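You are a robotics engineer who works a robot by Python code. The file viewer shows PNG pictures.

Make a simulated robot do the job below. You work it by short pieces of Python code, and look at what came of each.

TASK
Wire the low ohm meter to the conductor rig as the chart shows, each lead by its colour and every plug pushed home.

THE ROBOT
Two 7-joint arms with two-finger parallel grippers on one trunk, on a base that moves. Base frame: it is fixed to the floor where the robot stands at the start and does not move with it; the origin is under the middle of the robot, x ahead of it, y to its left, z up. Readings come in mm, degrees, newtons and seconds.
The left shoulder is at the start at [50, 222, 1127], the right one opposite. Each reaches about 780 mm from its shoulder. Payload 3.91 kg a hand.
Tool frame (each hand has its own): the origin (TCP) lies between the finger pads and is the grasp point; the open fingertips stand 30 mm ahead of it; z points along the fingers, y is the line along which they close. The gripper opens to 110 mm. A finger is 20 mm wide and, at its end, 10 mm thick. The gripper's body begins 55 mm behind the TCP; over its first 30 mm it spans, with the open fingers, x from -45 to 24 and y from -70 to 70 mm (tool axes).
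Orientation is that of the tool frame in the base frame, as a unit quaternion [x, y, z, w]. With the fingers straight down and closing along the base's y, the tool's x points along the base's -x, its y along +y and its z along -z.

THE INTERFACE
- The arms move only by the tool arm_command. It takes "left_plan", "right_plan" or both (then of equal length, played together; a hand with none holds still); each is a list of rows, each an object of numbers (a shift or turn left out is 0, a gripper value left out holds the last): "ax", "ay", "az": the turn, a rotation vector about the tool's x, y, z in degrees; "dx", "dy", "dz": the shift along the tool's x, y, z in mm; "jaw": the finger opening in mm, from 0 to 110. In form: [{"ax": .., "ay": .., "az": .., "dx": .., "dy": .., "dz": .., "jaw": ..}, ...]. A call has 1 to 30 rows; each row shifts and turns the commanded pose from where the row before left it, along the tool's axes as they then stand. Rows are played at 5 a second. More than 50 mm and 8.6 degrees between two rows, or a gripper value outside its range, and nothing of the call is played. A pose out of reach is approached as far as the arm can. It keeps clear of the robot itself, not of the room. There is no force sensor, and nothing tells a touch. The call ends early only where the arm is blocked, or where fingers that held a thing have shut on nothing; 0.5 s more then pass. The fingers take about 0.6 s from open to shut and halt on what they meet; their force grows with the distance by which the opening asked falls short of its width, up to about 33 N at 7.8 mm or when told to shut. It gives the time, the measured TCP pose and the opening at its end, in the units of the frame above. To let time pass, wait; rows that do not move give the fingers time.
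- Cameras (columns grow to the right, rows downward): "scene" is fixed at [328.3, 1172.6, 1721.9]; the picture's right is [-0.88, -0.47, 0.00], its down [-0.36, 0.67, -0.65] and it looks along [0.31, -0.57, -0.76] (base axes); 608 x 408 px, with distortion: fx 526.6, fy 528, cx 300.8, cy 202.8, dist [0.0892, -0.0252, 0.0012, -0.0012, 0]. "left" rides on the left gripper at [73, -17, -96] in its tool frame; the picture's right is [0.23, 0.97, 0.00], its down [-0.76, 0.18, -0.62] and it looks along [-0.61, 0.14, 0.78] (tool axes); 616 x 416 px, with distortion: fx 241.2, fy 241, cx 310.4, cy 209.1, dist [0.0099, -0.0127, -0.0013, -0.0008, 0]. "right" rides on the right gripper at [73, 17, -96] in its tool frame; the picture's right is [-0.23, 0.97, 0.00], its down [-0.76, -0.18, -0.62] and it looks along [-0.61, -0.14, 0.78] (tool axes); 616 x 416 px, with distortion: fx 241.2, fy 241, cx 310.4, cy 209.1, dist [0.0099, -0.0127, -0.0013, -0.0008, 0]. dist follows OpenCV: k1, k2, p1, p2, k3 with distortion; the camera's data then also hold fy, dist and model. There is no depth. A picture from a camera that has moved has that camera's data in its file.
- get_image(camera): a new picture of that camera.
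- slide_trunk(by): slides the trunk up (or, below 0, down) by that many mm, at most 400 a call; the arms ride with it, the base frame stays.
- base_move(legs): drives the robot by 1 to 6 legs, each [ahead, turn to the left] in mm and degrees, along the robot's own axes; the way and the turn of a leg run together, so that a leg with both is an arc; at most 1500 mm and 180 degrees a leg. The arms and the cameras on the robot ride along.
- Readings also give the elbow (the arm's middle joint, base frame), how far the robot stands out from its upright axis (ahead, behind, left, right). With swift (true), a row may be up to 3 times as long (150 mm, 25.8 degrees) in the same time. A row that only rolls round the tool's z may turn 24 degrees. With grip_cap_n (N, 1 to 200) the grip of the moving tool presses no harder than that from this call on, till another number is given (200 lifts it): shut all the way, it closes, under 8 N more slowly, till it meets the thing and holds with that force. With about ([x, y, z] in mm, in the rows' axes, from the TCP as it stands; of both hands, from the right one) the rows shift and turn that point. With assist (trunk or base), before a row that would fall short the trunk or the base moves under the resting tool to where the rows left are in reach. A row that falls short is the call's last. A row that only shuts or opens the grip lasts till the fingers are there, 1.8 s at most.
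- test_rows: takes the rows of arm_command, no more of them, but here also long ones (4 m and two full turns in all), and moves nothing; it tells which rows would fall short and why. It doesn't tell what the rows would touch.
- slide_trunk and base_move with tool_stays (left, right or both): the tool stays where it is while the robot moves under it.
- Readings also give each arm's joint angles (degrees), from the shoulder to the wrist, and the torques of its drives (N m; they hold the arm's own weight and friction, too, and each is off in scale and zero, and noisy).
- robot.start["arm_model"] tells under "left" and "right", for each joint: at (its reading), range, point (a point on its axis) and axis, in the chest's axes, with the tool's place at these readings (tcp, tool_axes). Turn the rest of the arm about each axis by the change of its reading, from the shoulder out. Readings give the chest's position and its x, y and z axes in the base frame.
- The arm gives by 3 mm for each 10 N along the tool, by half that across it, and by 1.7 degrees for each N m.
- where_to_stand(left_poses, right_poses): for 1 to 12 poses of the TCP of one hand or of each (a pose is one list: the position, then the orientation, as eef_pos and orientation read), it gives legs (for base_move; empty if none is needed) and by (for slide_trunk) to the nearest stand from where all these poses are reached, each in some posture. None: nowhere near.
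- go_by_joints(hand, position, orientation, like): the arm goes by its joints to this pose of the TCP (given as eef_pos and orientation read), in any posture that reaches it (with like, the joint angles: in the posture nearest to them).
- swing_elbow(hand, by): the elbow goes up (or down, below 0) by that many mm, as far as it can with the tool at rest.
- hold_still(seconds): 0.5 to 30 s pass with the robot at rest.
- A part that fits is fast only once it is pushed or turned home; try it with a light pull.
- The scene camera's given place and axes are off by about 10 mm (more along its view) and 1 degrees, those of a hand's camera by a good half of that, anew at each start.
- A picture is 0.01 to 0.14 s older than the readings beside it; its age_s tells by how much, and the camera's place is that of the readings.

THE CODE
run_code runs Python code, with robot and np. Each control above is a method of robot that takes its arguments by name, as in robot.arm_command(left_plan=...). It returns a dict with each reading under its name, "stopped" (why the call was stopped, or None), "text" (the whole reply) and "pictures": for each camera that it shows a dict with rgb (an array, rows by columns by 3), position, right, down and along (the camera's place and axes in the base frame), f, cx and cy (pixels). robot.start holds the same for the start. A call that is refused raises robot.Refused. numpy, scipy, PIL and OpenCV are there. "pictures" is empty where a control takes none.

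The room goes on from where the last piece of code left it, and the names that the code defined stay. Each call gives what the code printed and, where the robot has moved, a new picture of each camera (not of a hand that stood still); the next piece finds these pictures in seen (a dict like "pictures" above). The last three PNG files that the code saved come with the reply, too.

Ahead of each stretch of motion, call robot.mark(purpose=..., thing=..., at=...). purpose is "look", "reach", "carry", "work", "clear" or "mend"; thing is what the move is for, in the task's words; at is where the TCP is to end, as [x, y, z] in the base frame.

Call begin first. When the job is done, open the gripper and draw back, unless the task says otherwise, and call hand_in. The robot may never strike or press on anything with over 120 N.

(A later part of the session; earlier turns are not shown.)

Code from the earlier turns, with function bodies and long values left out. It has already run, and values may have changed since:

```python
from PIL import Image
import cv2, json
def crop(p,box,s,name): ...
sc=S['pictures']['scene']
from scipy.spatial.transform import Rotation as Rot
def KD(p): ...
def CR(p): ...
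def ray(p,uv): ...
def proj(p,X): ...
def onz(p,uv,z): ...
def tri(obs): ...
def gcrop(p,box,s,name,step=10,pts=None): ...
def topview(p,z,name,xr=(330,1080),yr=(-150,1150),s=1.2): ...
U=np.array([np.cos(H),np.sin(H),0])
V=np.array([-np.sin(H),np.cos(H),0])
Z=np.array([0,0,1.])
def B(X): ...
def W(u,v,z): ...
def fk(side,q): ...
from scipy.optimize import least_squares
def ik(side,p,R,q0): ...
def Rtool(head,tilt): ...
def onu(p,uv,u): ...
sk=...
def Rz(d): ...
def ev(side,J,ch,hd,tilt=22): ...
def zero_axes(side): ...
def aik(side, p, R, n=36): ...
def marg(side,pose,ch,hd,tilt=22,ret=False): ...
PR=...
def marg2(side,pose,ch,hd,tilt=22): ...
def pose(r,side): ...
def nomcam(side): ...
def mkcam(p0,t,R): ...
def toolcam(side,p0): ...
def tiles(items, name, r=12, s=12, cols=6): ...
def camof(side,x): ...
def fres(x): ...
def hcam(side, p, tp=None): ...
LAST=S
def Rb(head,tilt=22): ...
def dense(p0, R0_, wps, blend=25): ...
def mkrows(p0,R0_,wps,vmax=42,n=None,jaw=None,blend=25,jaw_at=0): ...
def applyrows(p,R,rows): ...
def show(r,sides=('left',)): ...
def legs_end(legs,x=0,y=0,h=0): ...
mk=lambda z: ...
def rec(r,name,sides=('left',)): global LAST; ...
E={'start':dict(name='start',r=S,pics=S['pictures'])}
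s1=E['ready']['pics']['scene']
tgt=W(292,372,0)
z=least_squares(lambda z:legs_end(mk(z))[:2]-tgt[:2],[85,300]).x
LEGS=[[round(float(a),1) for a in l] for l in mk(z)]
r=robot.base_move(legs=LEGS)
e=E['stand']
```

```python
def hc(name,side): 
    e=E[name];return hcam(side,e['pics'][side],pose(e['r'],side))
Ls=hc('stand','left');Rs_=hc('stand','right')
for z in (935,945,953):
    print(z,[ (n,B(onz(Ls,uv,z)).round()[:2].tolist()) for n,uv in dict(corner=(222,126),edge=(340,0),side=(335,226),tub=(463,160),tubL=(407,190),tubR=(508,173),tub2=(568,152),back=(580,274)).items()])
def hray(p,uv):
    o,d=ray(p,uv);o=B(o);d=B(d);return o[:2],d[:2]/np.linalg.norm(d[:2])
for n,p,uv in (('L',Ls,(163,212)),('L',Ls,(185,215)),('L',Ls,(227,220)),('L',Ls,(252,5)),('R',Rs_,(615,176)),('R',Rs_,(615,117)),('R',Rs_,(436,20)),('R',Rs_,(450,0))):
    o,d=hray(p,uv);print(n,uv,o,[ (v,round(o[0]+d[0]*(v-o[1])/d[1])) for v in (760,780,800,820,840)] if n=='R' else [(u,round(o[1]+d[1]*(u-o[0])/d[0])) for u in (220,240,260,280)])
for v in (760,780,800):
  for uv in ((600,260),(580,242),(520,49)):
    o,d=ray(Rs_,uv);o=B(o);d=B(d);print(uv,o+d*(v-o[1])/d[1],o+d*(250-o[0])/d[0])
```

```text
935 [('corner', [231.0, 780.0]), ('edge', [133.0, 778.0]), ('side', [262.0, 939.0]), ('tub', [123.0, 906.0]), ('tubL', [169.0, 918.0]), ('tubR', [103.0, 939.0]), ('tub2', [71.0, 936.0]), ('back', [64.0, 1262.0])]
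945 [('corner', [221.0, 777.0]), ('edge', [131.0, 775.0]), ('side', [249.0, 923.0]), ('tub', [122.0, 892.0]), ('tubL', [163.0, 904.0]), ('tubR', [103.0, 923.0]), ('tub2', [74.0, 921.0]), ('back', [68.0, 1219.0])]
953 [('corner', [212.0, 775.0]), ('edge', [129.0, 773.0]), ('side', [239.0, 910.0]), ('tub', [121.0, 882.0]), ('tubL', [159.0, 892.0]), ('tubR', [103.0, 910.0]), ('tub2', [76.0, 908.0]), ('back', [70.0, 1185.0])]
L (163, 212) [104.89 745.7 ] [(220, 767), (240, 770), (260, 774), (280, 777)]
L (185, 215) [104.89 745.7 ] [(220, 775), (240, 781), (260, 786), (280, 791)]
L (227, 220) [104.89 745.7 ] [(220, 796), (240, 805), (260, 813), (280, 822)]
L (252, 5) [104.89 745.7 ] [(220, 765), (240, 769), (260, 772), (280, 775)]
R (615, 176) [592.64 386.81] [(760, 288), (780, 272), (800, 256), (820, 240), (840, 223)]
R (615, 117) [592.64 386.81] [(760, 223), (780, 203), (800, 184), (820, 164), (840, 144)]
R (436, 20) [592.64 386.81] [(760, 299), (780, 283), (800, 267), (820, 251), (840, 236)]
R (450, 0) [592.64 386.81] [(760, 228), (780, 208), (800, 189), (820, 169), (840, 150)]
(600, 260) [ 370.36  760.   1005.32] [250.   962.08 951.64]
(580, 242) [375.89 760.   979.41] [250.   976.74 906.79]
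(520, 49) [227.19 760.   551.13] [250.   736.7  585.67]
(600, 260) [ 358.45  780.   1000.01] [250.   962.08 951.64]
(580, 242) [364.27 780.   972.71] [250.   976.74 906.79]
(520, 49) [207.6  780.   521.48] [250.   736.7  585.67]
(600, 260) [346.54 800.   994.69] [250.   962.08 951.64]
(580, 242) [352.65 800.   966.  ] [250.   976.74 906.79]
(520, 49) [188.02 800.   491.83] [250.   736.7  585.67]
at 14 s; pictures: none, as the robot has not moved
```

```python
p,R=pose(LAST,'left');h=np.radians(65.3)
robot.mark(purpose='mend',thing='left hand clear of the rack',at=[float(a) for a in p-190*np.array([np.cos(h),np.sin(h),0])])
r=robot.base_move(legs=[[-190,0]])
rec(r,'back',('left','right'));
```

```text
t 15.8 stopped None base [7.6, 225.1, 65.4] chest [15.3, 223.0, 1127.4]
left uvz [ 63.57 677.33 986.3 ] head 34.20 tilt 22.05 roll -0.33 jaw 34.0 q [-1.0, 96.8, 6.3, 135.6, 87.2, -69.9, 32.3] tq [4.32, 5.89, 4.16, -0.83, -0.14, 0.21, 0.01] elb [-279.05  594.07 1163.6 ]
right uvz [ 501.87  322.5  1039.  ] head 80.17 tilt 14.97 roll 0.14 jaw 33.8 q [98.4, 74.7, -77.6, 128.6, 98.5, -90.9, 25.3] tq [7.31, -1.21, 4.8, 0.72, -0.2, 0.37, 0.15] elb [ 551.05    4.53 1147.5 ]
at 16 s; pictures: scene, right, left
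```

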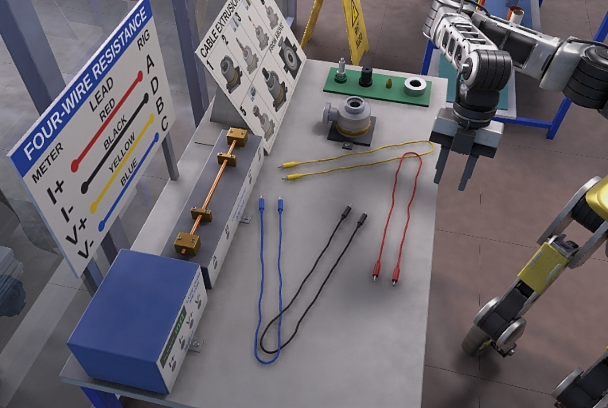

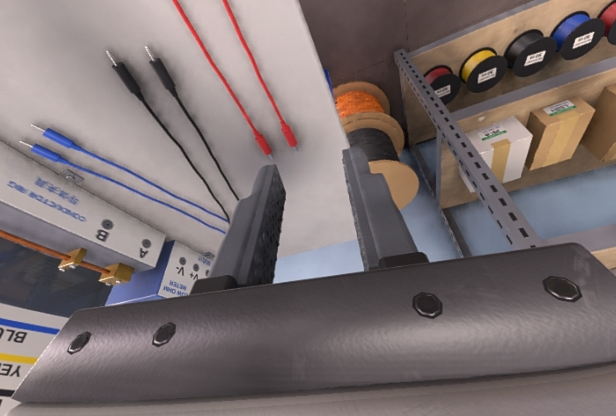

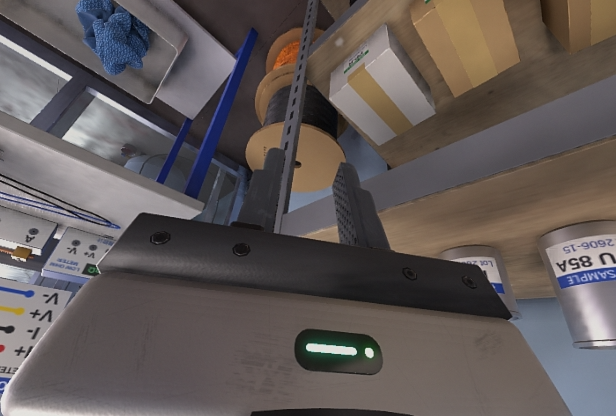

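```python
Lb=hc('back','left');Rb_=hc('back','right')
def hx(a,b):
    (o1,d1),(o2,d2)=hray(*a),hray(*b);t=np.linalg.solve(np.c_[d1,-d2],o2-o1);return o1+t[0]*d1
print('upright corner',hx((Lb,(275,230)),(Rb_,(510,243))),hx((Ls,(163,212)),(Rs_,(615,176))),hx((Ls,(185,215)),(Rb_,(535,238))),'foot',B(onz(Rb_,(397,52),0)),B(onz(Rb_,(404,50),0)))
for uv in ((400,168),(400,203),(600,105),(600,160)):
    o,d=ray(Lb,uv);o=B(o);d=B(d);print(o+d*(765-o[1])/d[1])
def margR(pose,ch,hd,flip,tilt):
    u,v,z,h=pose
    R=Rtool(h-hd,tilt)
    if flip:R=R@Rz(180)
    p=Rz(-hd)@(np.array([u,v,z])-ch)-26*R[:,2]
    r=aik('left',p,R)
    if r is None: return -99
    Q,E_,m=r;m=np.where((E_[:,2]+ch[2]>960)&(E_[:,2]<30),m,-99);return m.max()
res=[]
for u in (240,260,280,300):
  for v in (260,290,320):
    for hd in (-10,-15,-20,-25,-30):
        ch=np.array([u,v,1127])
        res.append((u,v,hd,[int(min(margR(p,ch,hd,k[0]=='r',25 if k[0]=='r' else 22) for p in ps)) for k,ps in PR.items()]))
res.sort(key=lambda r:-min(r[3]))
for r_ in res[:14]:print(r_)
```

```text
upright corner [255.47 794.59] [275.02 776.52] [221.35 775.82] foot [239.6 787.5   0. ] [211.56 791.62   0.  ]
[ 47.48 765.   917.43]
[ 50.96 765.   951.51]
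[-67.23 765.   930.4 ]
[-55.25 765.   963.51]
(240, 260, -15, [27, 44, 34, 20, 19, 32, 17, 22])
(260, 260, -10, [27, 44, 28, 18, 17, 34, 18, 22])
(260, 290, -15, [34, 49, 30, 19, 20, 34, 17, 22])
(260, 320, -20, [39, 49, 32, 19, 21, 32, 17, 22])
(240, 290, -20, [33, 49, 36, 21, 22, 33, 16, 22])
(240, 320, -25, [38, 51, 38, 21, 23, 31, 16, 23])
(280, 320, -15, [39, 48, 26, 15, 19, 32, 18, 23])
(300, 290, -10, [39, 49, 25, 16, 23, 30, 15, 21])
(300, 320, -15, [41, 43, 27, 17, 26, 28, 15, 21])
(260, 260, -15, [36, 51, 36, 27, 28, 31, 14, 21])
(280, 260, -10, [36, 51, 30, 21, 27, 32, 14, 21])
(280, 290, -15, [40, 50, 31, 23, 29, 29, 14, 21])
(280, 320, -20, [39, 44, 33, 25, 30, 28, 14, 20])
(240, 260, -20, [35, 49, 39, 31, 30, 32, 13, 20])
at 16 s; pictures: none, as the robot has not moved
```

```python
def chest(r):
    c=np.array(r['chest position']);A=np.array(r['chest axes']).T;return np.array([c[0],c[1],0]),A
c,A=chest(LAST)
p1=c+A@[520,15,990];R1=A@Rtool(-55,22)
rows=mkrows(*pose(LAST,'left'),[(p1,R1)])
t=robot.test_rows(left_plan=rows)['text'];print(len(rows),t,B(p1))
if t.startswith('every'):
    robot.mark(purpose='reach',thing='blue lead plug',at=p1.tolist())
    r=robot.arm_command(left_plan=rows);rec(r,'fwd');c,A=chest(r);print(A.T@(r['left_elbow']-c),r['stands out'])
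```

```text
10 left hand would fall short: row 8, 9, 10 (row 8: joint 1, 2 at its end (1 is at the shoulder); short by 31.0 mm and 3.0 degrees; another posture of the arm reaches the last pose; with assist the robot looks for a place from which the rows are in reach) [393.31 620.54 990.16]
at 16 s; pictures: scene
```

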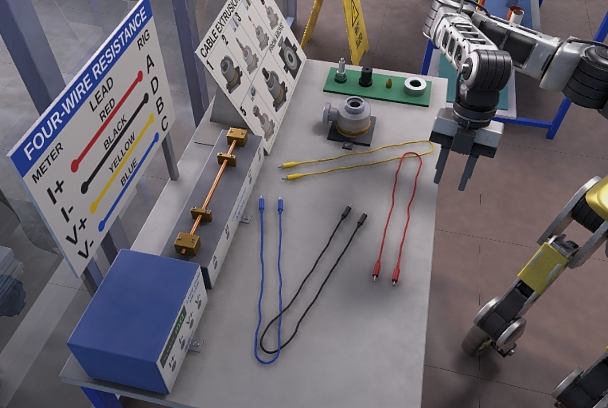

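```python
robot.mark(purpose='mend',thing='left elbow clear of the rack',at=list(LAST['left_eef_pos']))
r=robot.swing_elbow(hand='left',by=-120);rec(r,'elb')
rows=mkrows(*pose(LAST,'left'),[(p1,R1)])
t=robot.test_rows(left_plan=rows)['text'];print(len(rows),t,B(p1))
if t.startswith('every'):
    robot.mark(purpose='reach',thing='blue lead plug',at=p1.tolist())
    r=robot.arm_command(left_plan=rows);rec(r,'fwd');c,A=chest(r);print(A.T@(r['left_elbow']-c),r['stands out'])
```

```text
t 16.9 stopped None base [14.7, 223.3, 64.9] chest [15.2, 222.6, 1126.9]
left uvz [ 63.3  677.09 986.3 ] head 34.20 tilt 22.05 roll -0.33 jaw 34.0 q [-15.8, 92.3, 23.3, 135.6, 85.7, -74.7, 31.9] tq [5.01, 5.62, 3.69, -0.62, -0.23, 0.29, 0.04] elb [-279.87  597.19 1140.6 ]
10 left hand would fall short: row 8, 9, 10 (row 8: joint 1, 2 at its end (1 is at the shoulder); short by 31.0 mm and 3.0 degrees; another posture of the arm reaches the last pose; with assist the robot looks for a place from which the rows are in reach) [393.31 620.54 990.16]
at 17 s; pictures: scene
```

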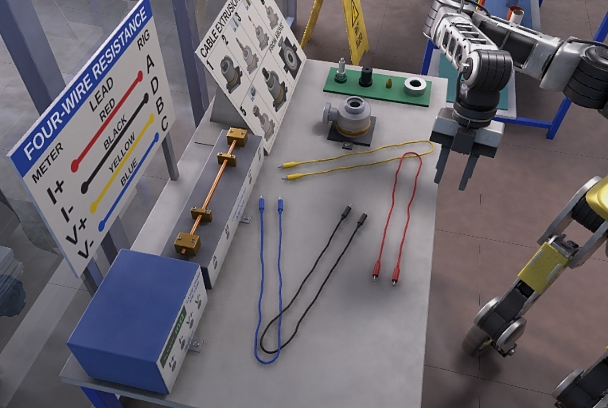

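```python
c,A=chest(LAST);cz=np.array(LAST['chest position'])
q0=np.array(LAST['left_joint angles'])
def body_pts(q,cz,A):
    p,R,pts=fk('left',q);out=[]
    for t in np.linspace(0,1,6): out.append((pts[1]*(1-t)+pts[3]*t,62));out.append((pts[3]*(1-t)+pts[5]*t,55))
    for x in(-45,24):
        for y in(-70,70):
            for z in(-55,-100): out.append((p+R@[x,y,z],0))
    out+=[(p+R@[0,0,25],28),(p+R@[78,-18,-108],25)]
    return [(B(cz+A@a),b) for a,b in out]
def rackd(P): return min(np.hypot(max(a[0]-280,0),max(770-a[1],0))-b for a,b in P)
pl=np.array([520,15,990])-[0,0,cz[2]];Rl=Rtool(-55,22)
Q,El,m=aik('left',pl,Rl,72)
for q,el,mm in zip(Q,El,m):
    if mm>5 and -130<el[2]<20:
        print(q.round(),el.round(),round(mm),[round(rackd(body_pts(q0+(q-q0)*t,cz,A))) for t in np.linspace(0,1,9)],[round(fk('left',q0+(q-q0)*t)[0][2]+cz[2]) for t in np.linspace(0,1,9)])
        print('     ',[fk('left',q0+(q-q0)*t)[0][:2].round().tolist() for t in np.linspace(0,1,7)])
```

```text
[  62.    7.  -39.   86.   51. -106.   -3.] [ 319.  247. -127.] 9 [23, 0, -2, -12, -23, -24, -8, 27, 91] [985, 977, 958, 937, 921, 918, 930, 955, 990]
      [[353.0, 304.0], [384.0, 341.0], [416.0, 339.0], [456.0, 294.0], [495.0, 214.0], [519.0, 115.0], [520.0, 15.0]]
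[  64.   10.  -43.   86.   55. -103.   -1.] [ 322.  259. -116.] 12 [23, 0, 0, -9, -22, -23, -6, 29, 84] [985, 977, 958, 938, 923, 921, 933, 957, 990]
      [[353.0, 304.0], [383.0, 339.0], [416.0, 334.0], [456.0, 288.0], [494.0, 208.0], [518.0, 111.0], [520.0, 15.0]]
[  66.   12.  -47.   86.   59. -100.    1.] [ 325.  270. -105.] 15 [23, 0, 0, -8, -21, -22, -5, 31, 74] [985, 976, 958, 939, 925, 924, 936, 960, 990]
      [[353.0, 304.0], [382.0, 336.0], [416.0, 329.0], [455.0, 282.0], [493.0, 202.0], [516.0, 107.0], [520.0, 15.0]]
[ 69.  14. -52.  86.  63. -97.   2.] [328. 280. -93.] 18 [23, 0, 0, -8, -20, -20, -3, 34, 66] [985, 976, 958, 940, 928, 927, 940, 962, 990]
      [[353.0, 304.0], [382.0, 334.0], [415.0, 324.0], [455.0, 275.0], [492.0, 195.0], [515.0, 102.0], [520.0, 15.0]]
[ 72.  16. -56.  86.  67. -94.   4.] [329. 290. -80.] 21 [23, 0, 0, -7, -19, -18, -1, 36, 58] [985, 976, 958, 940, 930, 930, 943, 964, 990]
      [[353.0, 304.0], [382.0, 331.0], [415.0, 319.0], [455.0, 268.0], [491.0, 188.0], [513.0, 98.0], [520.0, 15.0]]
[ 75.  18. -61.  86.  70. -91.   5.] [331. 298. -66.] 24 [23, 0, 0, -7, -18, -16, 0, 38, 52] [985, 975, 958, 941, 932, 934, 946, 966, 990]
      [[353.0, 304.0], [381.0, 328.0], [415.0, 314.0], [455.0, 260.0], [490.0, 180.0], [512.0, 92.0], [520.0, 15.0]]
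[ 78.  20. -65.  86.  74. -87.   6.] [332. 305. -51.] 28 [23, 0, 0, -6, -17, -14, 0, 40, 47] [985, 975, 958, 942, 934, 937, 949, 968, 990]
      [[353.0, 304.0], [381.0, 326.0], [415.0, 308.0], [455.0, 252.0], [489.0, 172.0], [510.0, 87.0], [520.0, 15.0]]
[ 81.  21. -70.  86.  78. -84.   7.] [333. 310. -36.] 31 [23, 0, 0, -5, -15, -12, 0, 37, 43] [985, 975, 958, 943, 936, 940, 952, 969, 990]
      [[353.0, 304.0], [381.0, 323.0], [416.0, 302.0], [455.0, 244.0], [488.0, 163.0], [508.0, 80.0], [520.0, 15.0]]
[ 85.  22. -75.  86.  81. -81.   8.] [333. 315. -21.] 34 [23, 0, 0, -4, -14, -9, 5, 33, 40] [985, 974, 958, 944, 939, 943, 955, 971, 990]
      [[353.0, 304.0], [381.0, 320.0], [416.0, 296.0], [454.0, 235.0], [486.0, 154.0], [505.0, 74.0], [520.0, 15.0]]
[ 88.  23. -80.  86.  85. -77.   8.] [333. 318.  -5.] 38 [23, 0, 0, -3, -12, -6, 12, 30, 38] [985, 974, 958, 945, 941, 946, 957, 972, 990]
      [[353.0, 304.0], [381.0, 317.0], [416.0, 289.0], [454.0, 226.0], [484.0, 144.0], [503.0, 67.0], [520.0, 15.0]]
[ 92.  23. -85.  86.  88. -74.   8.] [332. 320.  11.] 41 [23, 0, 0, -2, -9, -2, 20, 28, 37] [985, 973, 958, 946, 943, 949, 960, 973, 990]
      [[353.0, 304.0], [380.0, 314.0], [416.0, 282.0], [453.0, 216.0], [482.0, 133.0], [500.0, 59.0], [520.0, 15.0]]
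at 17 s; pictures: none, as the robot has not moved
```

```python
p0,R0_=pose(LAST,'left')
for d in ([0,-20,-20],[-5,-30,-20],[-5,-30,-40],[-10,-25,-10],[-15,-15,-30],[-15,-15,-60],[0,-30,-60],[10,-40,-80]):
    rows=mkrows(p0,R0_,[(p0+A@d,R0_),(p1,R1)],blend=15)
    print(d,len(rows),robot.test_rows(left_plan=rows)['text'][:110])
```

```text
[0, -20, -20] 11 left hand would fall short: row 9, 10, 11 (row 9: joint 1, 2 at its end (1 is at the shoulder); short by 36.0 
[-5, -30, -20] 11 left hand would fall short: row 9, 10, 11 (row 9: joint 1, 2 at its end (1 is at the shoulder); short by 36.0 
[-5, -30, -40] 11 left hand would fall short: row 9, 10, 11 (row 9: joint 1, 2 at its end (1 is at the shoulder); short by 36.0 
[-10, -25, -10] 11 left hand would fall short: row 9, 10, 11 (row 9: joint 1, 2 at its end (1 is at the shoulder); short by 35.0 
[-15, -15, -30] 11 left hand would fall short: row 9, 10, 11 (row 9: joint 1, 2 at its end (1 is at the shoulder); short by 34.0 
[-15, -15, -60] 12 left hand would fall short: row 10, 11, 12 (row 10: joint 1, 2 at its end (1 is at the shoulder); short by 37.
[0, -30, -60] 11 left hand would fall short: row 9, 10, 11 (row 9: joint 1, 2 at its end (1 is at the shoulder); short by 36.0 
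[10, -40, -80] 12 left hand would fall short: row 9, 10, 11, 12 (row 9: joint 1, 2 at its end (1 is at the shoulder); short by 3
at 17 s; pictures: scene
```

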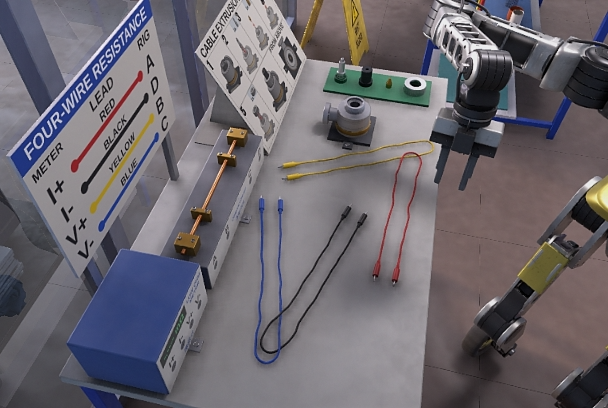

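```python
for x,y,z,h in ((400,0,985,-65),(420,0,985,-65),(440,0,985,-65),(400,40,985,-60),(420,40,985,-60),(400,-30,985,-65),(440,-30,985,-65),(380,60,985,-60)):
    pl=np.array([x,y,z])-[0,0,cz[2]];Q,El,m=aik('left',pl,Rtool(h,22),144)
    for ez in (-30,-70):
        i=np.argmin(np.where(m>5,abs(El[:,2]-ez),999));q=Q[i]
        print((x,y,h),q.round(),El[i].round(),round(m[i]),[round(rackd(body_pts(q0+(q-q0)*t,cz,A))) for t in np.linspace(0,1,9)],min([round(fk('left',q0+(q-q0)*t)[0][2]+cz[2]) for t in np.linspace(0,1,9)]))
```

```text
(400, 0, -65) [ 82.  27. -75. 113.  81. -82.  19.] [322. 342. -31.] 33 [23, 12, 10, 15, 28, 53, 40, 30, 31] 955
(400, 0, -65) [ 74.  25. -65. 113.  76. -91.  17.] [320. 329. -70.] 24 [23, 11, 7, 12, 23, 45, 50, 41, 41] 947
(420, 0, -65) [ 83.  27. -75. 108.  81. -82.  15.] [323. 338. -31.] 33 [23, 9, 4, 7, 18, 41, 40, 31, 32] 953
(420, 0, -65) [ 74.  24. -65. 108.  76. -90.  14.] [321. 326. -68.] 25 [23, 8, 1, 4, 12, 33, 50, 41, 41] 945
(440, 0, -65) [ 83.  26. -75. 103.  82. -82.  11.] [325. 333. -30.] 33 [23, 6, 0, 0, 7, 28, 40, 31, 34] 950
(440, 0, -65) [ 73.  22. -63. 103.  74. -91.   9.] [323. 317. -74.] 24 [23, 4, 0, 0, 0, 18, 51, 44, 46] 940
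(400, 40, -60) [ 81.  35. -73. 117.  81. -83.  21.] [304. 375. -35.] 31 [23, 14, 13, 19, 30, 50, 41, 28, 23] 959
(400, 40, -60) [ 72.  31. -63. 117.  76. -92.  19.] [303. 362. -74.] 23 [23, 13, 11, 15, 25, 43, 51, 38, 33] 951
(420, 40, -60) [ 81.  34. -73. 113.  81. -83.  18.] [306. 371. -34.] 32 [23, 11, 7, 11, 19, 38, 40, 28, 24] 956
(420, 40, -60) [ 72.  31. -63. 113.  76. -91.  16.] [306. 358. -72.] 24 [23, 10, 5, 6, 14, 31, 50, 38, 33] 949
(400, -30, -65) [ 84.  22. -76. 109.  80. -82.  21.] [333. 314. -27.] 33 [23, 10, 7, 12, 27, 55, 41, 34, 40] 952
(400, -30, -65) [ 73.  18. -66. 109.  73. -92.  19.] [329. 299. -74.] 23 [23, 9, 4, 8, 20, 46, 55, 48, 53] 941
(440, -30, -65) [ 84.  20. -76. 100.  81. -81.  14.] [335. 307. -26.] 34 [23, 4, 0, 0, 6, 31, 41, 36, 43] 947
(440, -30, -65) [ 74.  17. -65. 100.  73. -90.  11.] [332. 292. -69.] 25 [23, 3, 0, 0, 0, 20, 54, 49, 55] 936
(380, 60, -60) [ 81.  40. -73. 123.  82. -83.  22.] [290. 397. -31.] 25 [23, 18, 20, 27, 40, 60, 41, 27, 20] 963
(380, 60, -60) [ 71.  36. -62. 123.  78. -92.  21.] [290. 384. -73.] 23 [23, 17, 17, 24, 36, 54, 51, 37, 28] 956
at 17 s; pictures: none, as the robot has not moved
```

```python
p1=c+A@[398,0,985];R1=A@Rtool(-63,22)
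robot.mark(purpose='mend',thing='left arm forward, clear of the rack',at=p1.tolist())
r=robot.go_by_joints(hand='left',position=p1.tolist(),orientation=Rot.from_matrix(R1).as_quat().tolist(),like=[74,25,-65,113,76,-91,19])
rec(r,'fwd');c,A=chest(r);print(A.T@(r['left_elbow']-c),r['stands out'],B(c))
```

```text
t 20.4 stopped None base [14.7, 223.4, 64.9] chest [14.1, 222.1, 1127.2]
left uvz [326.36 516.74 986.5 ] head -12.41 tilt 21.92 roll 0.08 jaw 34.0 q [73.6, 24.1, -65.3, 113.5, 74.5, -91.4, 20.3] tq [9.99, 0.34, 4.45, 1.26, -0.14, 0.31, 0.05] elb [  24.06  665.86 1056.7 ]
[ 319.7   327.11 1056.7 ] [448.0, 293.0, 392.0, 568.0] [ 71.1  210.88   0.  ]
at 20 s; pictures: scene, left
```

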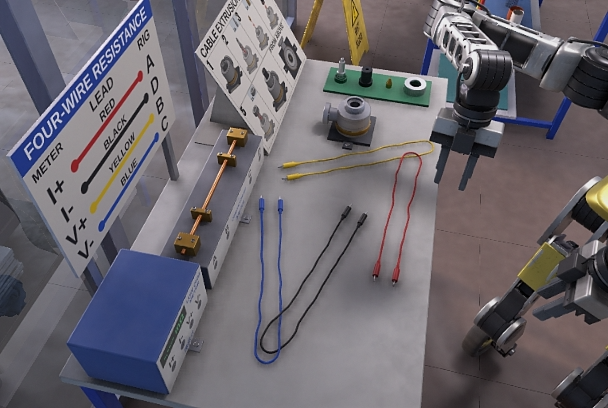

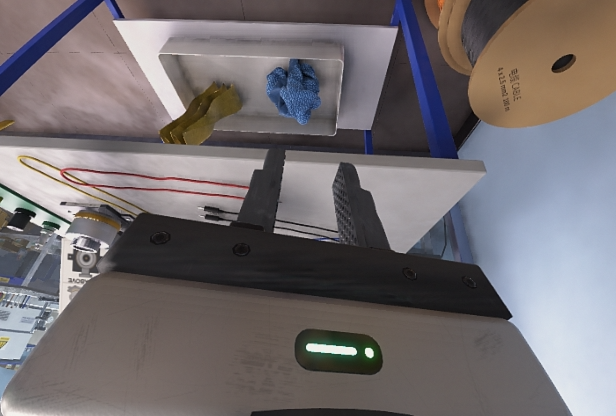

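```python
q0=np.array(LAST['left_joint angles']);h0=np.degrees(np.arctan2(A[1,0],A[0,0]));tgt=W(275,275,0);hf=-2.
mk=lambda z:[[25,z[0]],[z[1],0],[90,hf-h0-z[0]]]
z=least_squares(lambda z:legs_end(mk(z),c[0],c[1],h0)[:2]-tgt[:2],[-25,100]).x;LEGS=[[round(float(a),1) for a in l] for l in mk(z)];print(LEGS)
cl=[]
for i in range(3):
    for t in np.linspace(0,1,6):
        s=legs_end(LEGS[:i]+[[LEGS[i][0]*t,LEGS[i][1]*t]],c[0],c[1],h0);cl.append(round(rackd(body_pts(q0,np.array([s[0],s[1],1127]),Rz(s[2])))))
print(cl)
if min(cl)>25:
    robot.mark(purpose='reach',thing='blue lead plug',at=(tgt+Rz(hf)@[398,0,985]).tolist())
    r=robot.base_move(legs=LEGS);rec(r,'stand2',('left','right'));c,A=chest(r);print(B(c))
```

```text
[[25.0, -25.9], [105.7, 0.0], [90.0, -41.3]]
[42, 36, 34, 36, 42, 52, 52, 43, 35, 30, 29, 33, 33, 96, 150, 194, 223, 254]
t 25.2 stopped None base [195.5, 340.5, -2.0] chest [195.7, 337.4, 1127.6]
left uvz [657.2  157.68 985.4 ] head -80.39 tilt 22.10 roll -0.07 jaw 34.0 q [73.5, 24.2, -65.2, 113.4, 74.7, -91.3, 19.6] tq [10.42, 0.45, 4.42, 1.3, -0.09, 0.24, 0.03] elb [ 680.15  496.79 1054.4 ]
right uvz [ 544.22  -76.98 1038.6 ] head 12.80 tilt 15.06 roll 0.06 jaw 33.8 q [100.1, 74.7, -79.2, 128.5, 98.8, -90.6, 25.2] tq [7.37, -0.68, 4.93, 0.24, -0.19, 0.32, 0.09] elb [ 266.28 -247.66 1146.5 ]
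[276.36 275.25   0.  ]
at 25 s; pictures: scene, right, left
```

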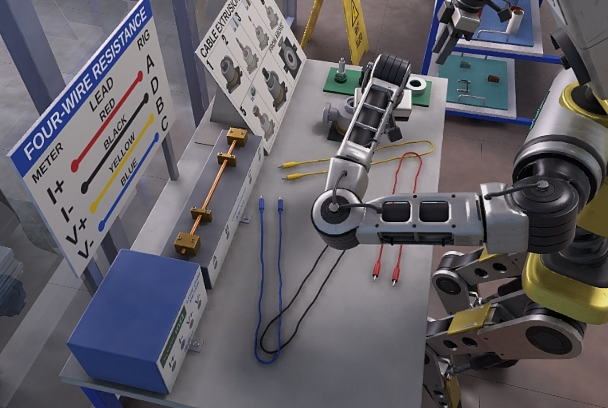

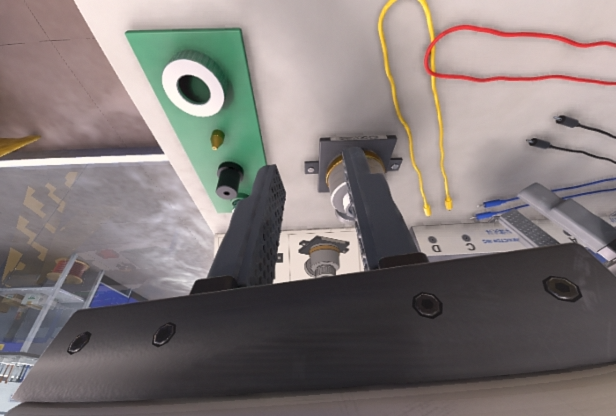

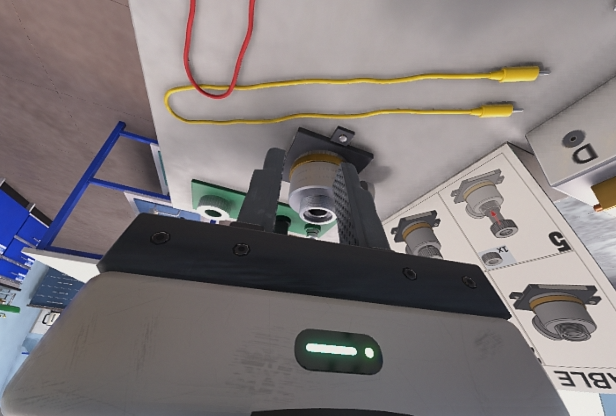

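```python
L2=hc('stand2','left');R2=hc('stand2','right')
gcrop(L2,(470,55,616,180),11,'a.png')
PT={'A':W(925,502,842),'B':W(925,426,842),'C':W(925,265,842),'D':W(925,187,842),'Vm':W(925,594,840),'Vp':W(925,635,840),'Im':W(925,676,840),'Ip':W(925,717,840)}
print(B(tri([(L2,(573,138)),(R2,(432,238))])[0]),B(tri([(Rs_,(52,133)),(Rb_,(107,223))])[0]),B(tri([(Rs_,(52,133)),(hc('ready','left'),(486,256))])[0]),B(tri([(Rs_,(189,223)),(Ls,(25,216))])[0]))
```

```text
[912.36 195.86 858.24] [914.44 434.14 856.04] [916.94 434.06 854.45] [912.6  638.87 858.77]
at 25 s; pictures: a.png
```

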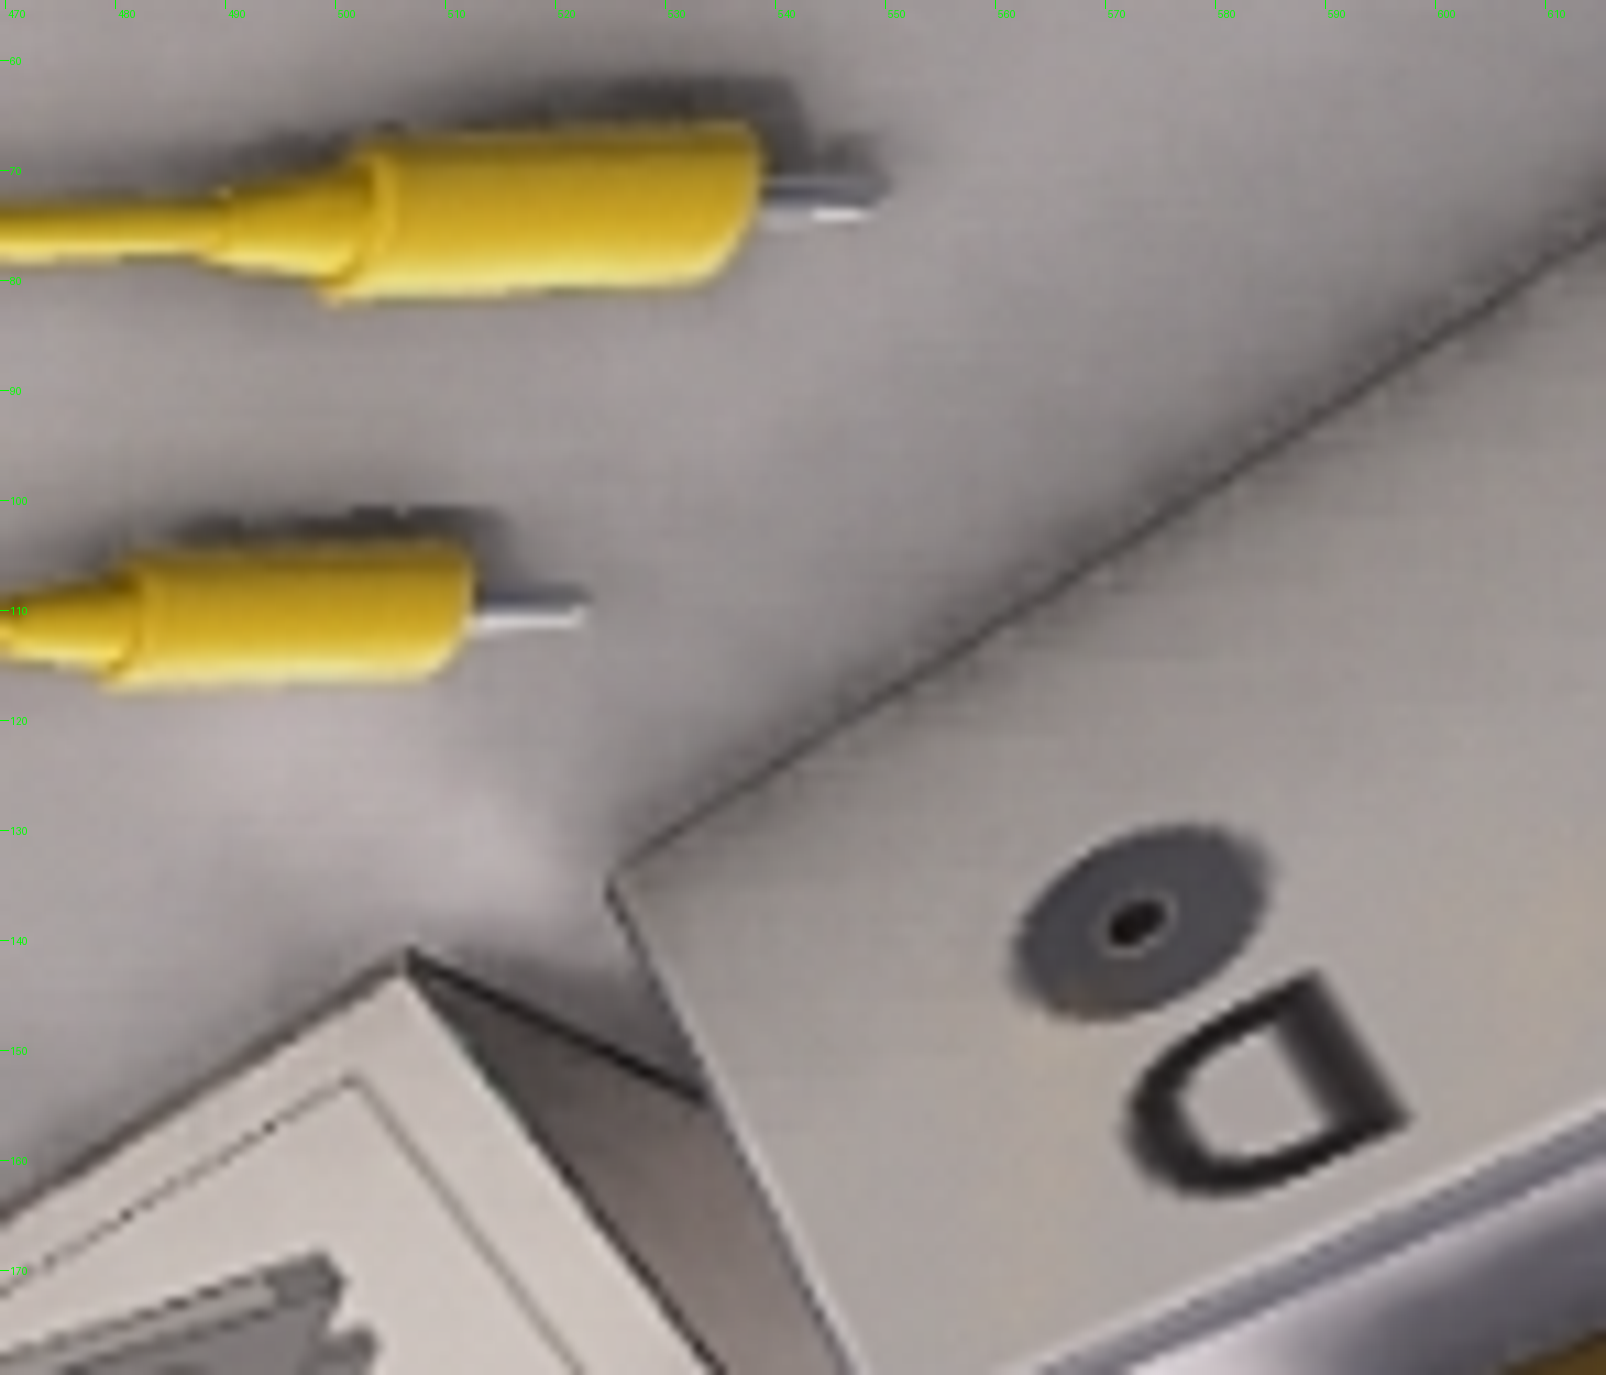

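```python
from scipy.ndimage import gaussian_filter
def rays(p,uu,vv):
    K,D=KD(p);n=cv2.undistortPoints(np.stack([uu.ravel(),vv.ravel()],1)[:,None].astype(float),K,D)[:,0]
    return (np.c_[n,np.ones(len(n))]@CR(p).T).reshape(uu.shape+(3,))
RD=9.0
def sockfit(p,X,uv0=None,mask=None,free=False,N=None):
    N=U if N is None else N
    uvp=proj(p,X)[0];uv0=uvp if uv0 is None else np.array(uv0,float)
    ring=proj(p,[X+(RD+3)*(np.cos(a)*V+np.sin(a)*Z) for a in np.linspace(0,6.3,24)])-uvp
    hw=int(abs(ring).max())+4;u0,v0=int(round(uv0[0])),int(round(uv0[1]));ss=3
    g=(np.arange((2*hw+1)*ss)+.5)/ss-.5-hw;uu,vv=np.meshgrid(u0+g,v0+g)
    img=np.array(Image.fromarray(p['rgb']).crop((u0-hw,v0-hw,u0+hw+1,v0+hw+1))).astype(float).mean(2)
    o=p['position']
    def rad(uv):
        d=rays(p,uu-(uv[0]-uvp[0]),vv-(uv[1]-uvp[1]));P=o+d*(((X-o)@N)/(d@N))[...,None];return np.linalg.norm(P-X,axis=2)
    dn=lambda a:a.reshape(2*hw+1,ss,2*hw+1,ss).mean((1,3))
    x=np.r_[uv0,RD] if free else uv0.copy()
    for it in range(3):
        r0=rad(x[:2]);gy,gx=np.gradient(r0);gm=np.hypot(gx,gy)+1e-3
        m=(dn(r0)<RD+2.0+0.3*dn(gm)*ss)&(img>0)
        if mask is not None: m&=np.array(Image.fromarray(mask).crop((u0-hw,v0-hw,u0+hw+1,v0+hw+1)))
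        def f(x):
            r=rad(x[:2]);R_=x[2] if free else RD
            bs=[dn(gaussian_filter(np.clip((q-r)/gm+.5,0,1),0.55*ss))[m] for q in (R_,2.1)]
            A_=np.c_[np.ones(m.sum()),np.array(bs).T];return A_@np.linalg.lstsq(A_,img[m],rcond=None)[0]-img[m]
        s=least_squares(f,x,diff_step=None,x_scale=1,jac='3-point',loss='soft_l1',f_scale=6);x=s.x
    return x,np.sqrt(np.mean(s.fun**2))
PT={'A':W(914,509,857),'B':W(914,434,857),'C':W(914,272,857),'D':W(913,196,858),'Vm':W(913,598,858),'Vp':W(913,639,858),'Im':W(913,679,858),'Ip':W(913,719,858)}
print(sockfit(L2,PT['D'],(573,138),free=True),sockfit(Rs_,PT['B'],(52,133),free=True))
OBS={('stand2','left'):{'D':(573,138)},('stand2','right'):{'D':(432,238),'C':(467,237)},
('stand','right'):{'B':(52,133),'A':(116,176),'Vm':(170.5,211),'Vp':(189,223),'Im':(205.5,234)},
('stand','left'):{'Vp':(25,216),'Im':(48,222.5),'Ip':(69,229)},
('back','right'):{'B':(107,223),'A':(146,242),'Vm':(182,261),'Vp':(196,267)},
('back','left'):{'A':(33,231),'Vm':(77,242),'Vp':(92,246.5)},
('ready','left'):{'B':(486,256),'A':(528,255),'Vm':(581,253),'Vp':(606,252)}}
it=[]
for k,ob in OBS.items():
    p=hc(*k)
    for n in ob:
        x,e_=sockfit(p,PT[n],ob[n]);ob[n]=tuple(x);it.append((p,x,k[0]+k[1][0]+n))
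tiles(it,'a.png',r=12,s=9,cols=8)
gcrop(Rb_,(10,30,310,180),6,'b.png');gcrop(hc('ready','left'),(380,100,616,260),7,'c.png')
```

```text
(array([572.79, 138.42,   9.08]), np.float64(8.247860465268827)) (array([ 52.4 , 133.34,   9.07]), np.float64(5.584573543411679))
at 25 s; pictures: a.png, b.png, c.png
```

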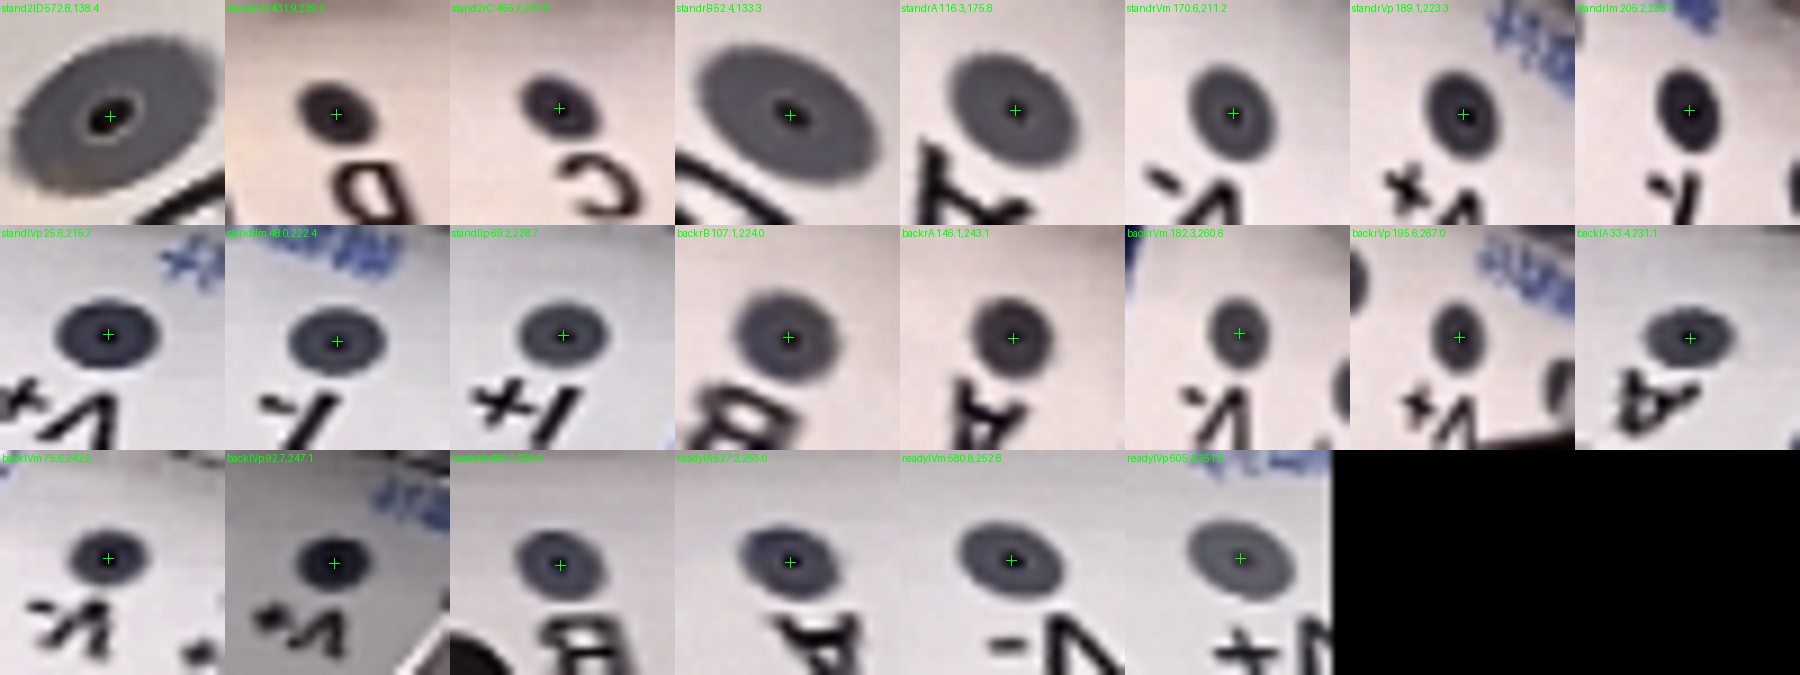

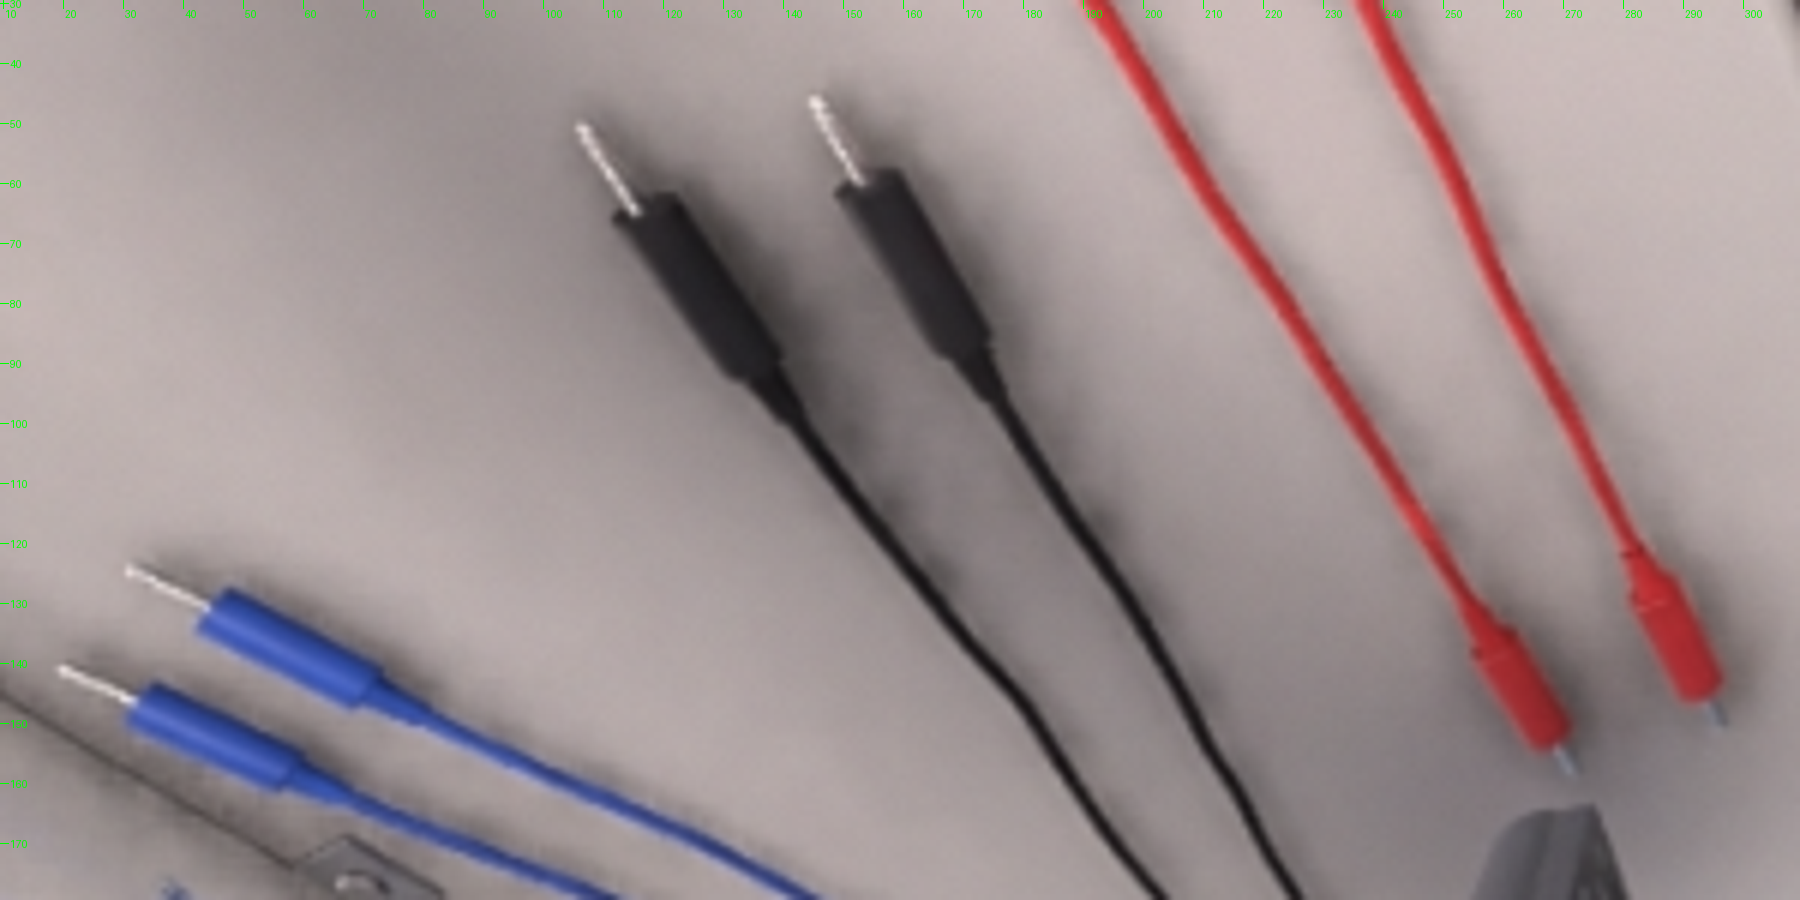

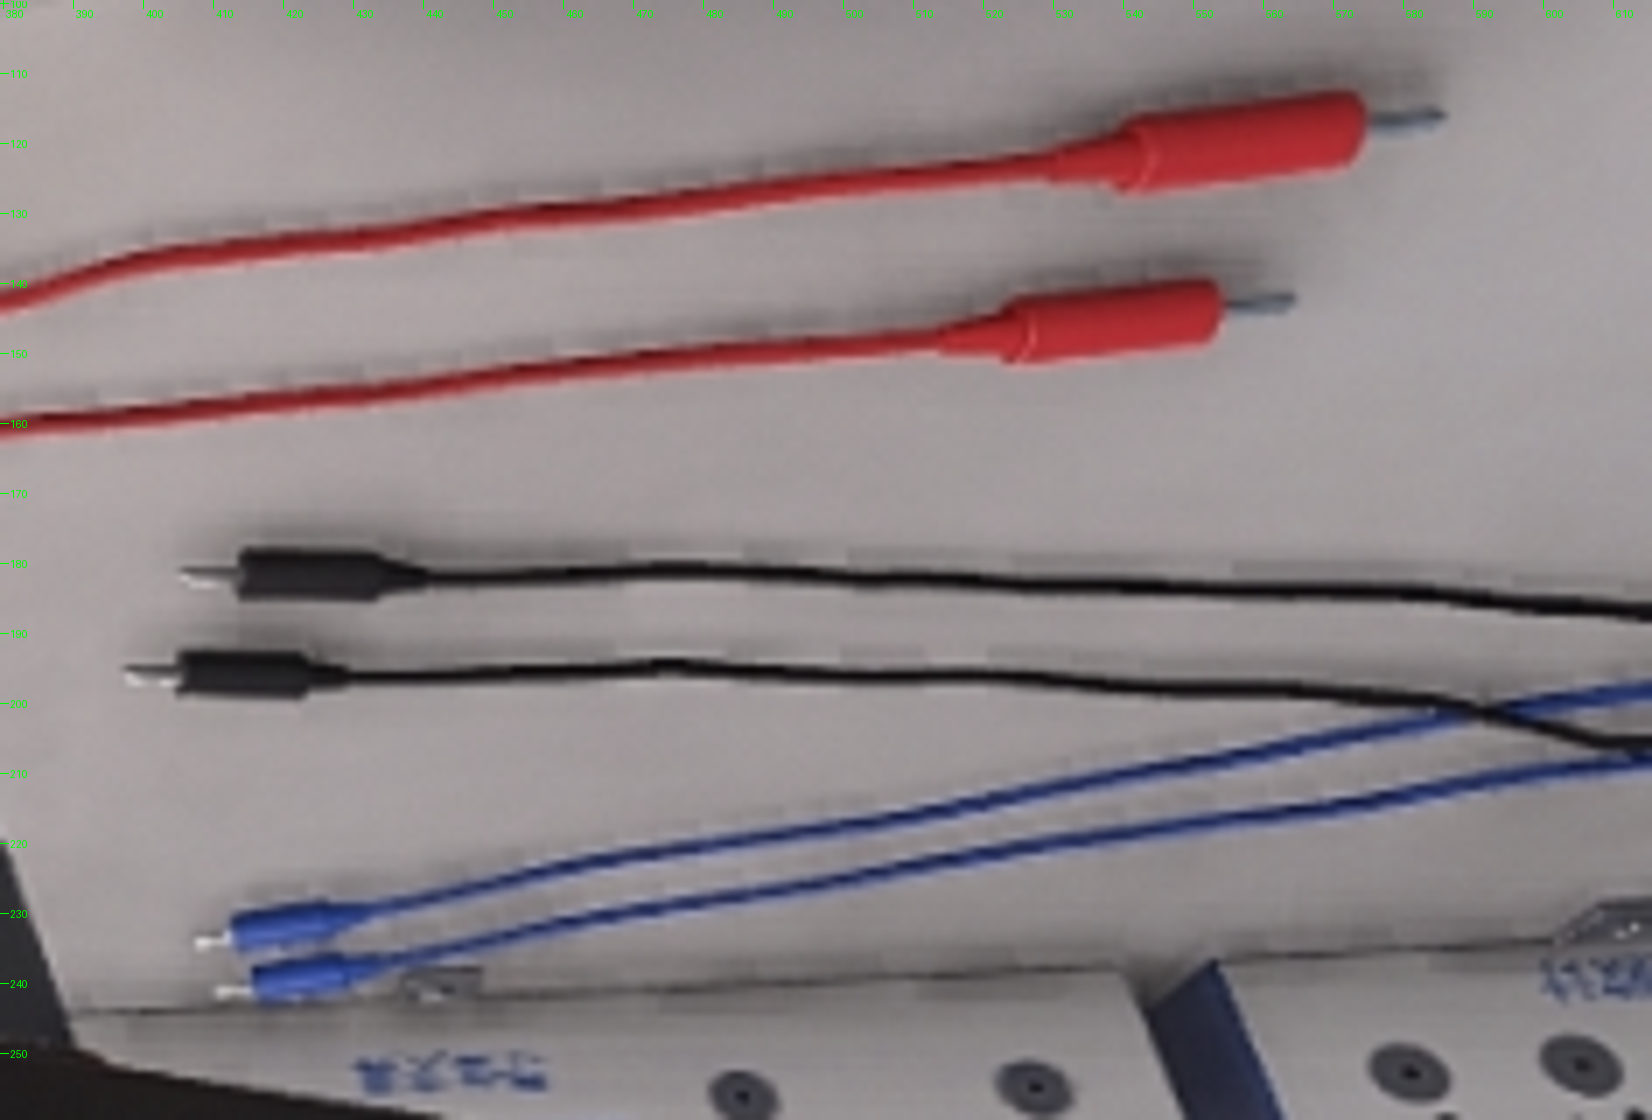

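```python
PL,PRD,CL=30.,6.,12.
def circ(c,a,r,n=24):
    e1=np.cross(a,[0.01,0.02,1.]) if abs(a[2])<.9 else np.cross(a,[0,1.,0]);e1/=np.linalg.norm(e1);e2=np.cross(a,e1)
    t=np.linspace(0,2*np.pi,n,endpoint=False);return c+r*(np.outer(np.cos(t),e1)+np.outer(np.sin(t),e2))
def plugparts(X,a,L=None,r=None):
    L=PL if L is None else L;r=PRD if r is None else r
    return [np.r_[circ(X+a*L/2,a,r),circ(X-a*L/2,a,r)],np.r_[circ(X-a*L/2,a,4.3),circ(X-a*(L/2+CL),a,2.4)],np.r_[circ(X-a*L/2,a,2),circ(X-a*(L/2+CL+8),a,2)]]
from scipy.spatial import ConvexHull
def sdf(uv,G):
    eq=ConvexHull(uv).equations;return (G@eq[:,:2].T+eq[:,2]).max(-1)
def chroma(rgb,c):
    a=rgb.astype(float);R,G,Bl=a[...,0],a[...,1],a[...,2]
    return {'r':R-G,'b':Bl-R,'y':G-Bl,'k':-G}[c]
from scipy.special import erf
def hdir(h,pitch=0): return (np.cos(np.radians(h))*U+np.sin(np.radians(h))*V)*np.cos(np.radians(pitch))+Z*np.sin(np.radians(pitch))
def silfit(p,col,model,x0,excl=None,band=2.5,iters=4):
    # model(x)->list of uv arrays (convex parts)
    x=np.array(x0,float);C=chroma(p['rgb'],col)
    for it in range(iters):
        pr=model(x);al=pr[0];lo=np.maximum(al.min(0)-8,0).astype(int);hi=np.minimum(al.max(0)+9,C.shape[::-1]).astype(int)
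        G=np.stack(np.meshgrid(np.arange(lo[0],hi[0]),np.arange(lo[1],hi[1])),-1).reshape(-1,2)
        d=np.min([sdf(q,G) for q in pr],0);bd=band*(2 if it==0 else 1)
        m=(abs(d)<bd)&(sdf(pr[0],G)<bd+1)
        if excl is not None: m&=excl[G[:,1],G[:,0]]
        G=G[m];y=C[G[:,1],G[:,0]]
        def f(x):
            d=np.min([sdf(q,G) for q in model(x)],0);al=.5-.5*erf(d/(1.6 if it==0 else 1.0))
            g=(G-G.mean(0))/10
            A_=np.c_[np.ones(len(al)),al] if it==0 else np.c_[np.ones(len(al)),al,g*al[:,None],g]
            return A_@np.linalg.lstsq(A_,y,rcond=None)[0]-y
        s=least_squares(f,x,loss='soft_l1',f_scale=8,jac='3-point');x=s.x
    return x,np.sqrt(np.mean(s.fun**2))
def plug2d(p,n,uv0):
    X=PT[n];c=proj(p,X)[0];pr=[proj(p,q)-c for q in plugparts(X,hdir(HD[n]))]
    x,e=silfit(p,n[0],lambda x:[q+x for q in pr],uv0);return x,pr[0]+x
HD=dict(b1=-77,b2=-77,k1=-105,k2=-105,r1=88,r2=88,y1=22,y2=22)
PO={('back','right'):dict(b1=(45,152),b2=(58,137.5),k1=(125.5,77.5),k2=(162,73.5),r1=(263.5,144),r2=(289,135)),
('ready','left'):dict(b1=(422,239),b2=(419.5,231.8),k1=(414,195.8),k2=(423.5,181.4),r1=(538,145.3),r2=(556,119.6)),
('start','left'):dict(r1=(361.5,228.8),r2=(366,209.8)),
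('start','right'):dict(k1=(601,139.6),b2=(597,200.8),b1=(598.5,214)),
('stand2','left'):dict(y1=(518.5,73.8),y2=(496,110.3)),
('stand2','right'):dict(y1=(449,204),y2=(428,210),k1=(540,143),k2=(568,121.5),b2=(492,203.5),b1=(485,216)),
('start','scene'):dict(b1=(261.1,204),b2=(280,205),k1=(345,211.3),k2=(361,218.7),r1=(376,269.5),r2=(395.5,274.2),y1=(292.5,176),y2=(288,164.2))}
for n in HD:
    k=('stand2','left') if n[0]=='y' else ('back','right');PT[n]=onz(hc(*k),PO[k][n],825)
getp=lambda k: sc if k[1]=='scene' else hc(*k)
it=[]
for k,ob in PO.items():
    for n in ob:
        x,ol=plug2d(getp(k),n,ob[n]);OBS.setdefault(k,{})[n]=tuple(x);it.append((getp(k),x,k[0]+k[1][0]+n,ol))
for n in sk:
    x,e_=sockfit(sc,PT[n],sk[n]);OBS[('start','scene')][n]=tuple(x);it.append((sc,x,n))
tiles(it,'a.png',r=22,s=5,cols=8)
```

```text
at 25 s; pictures: a.png
```

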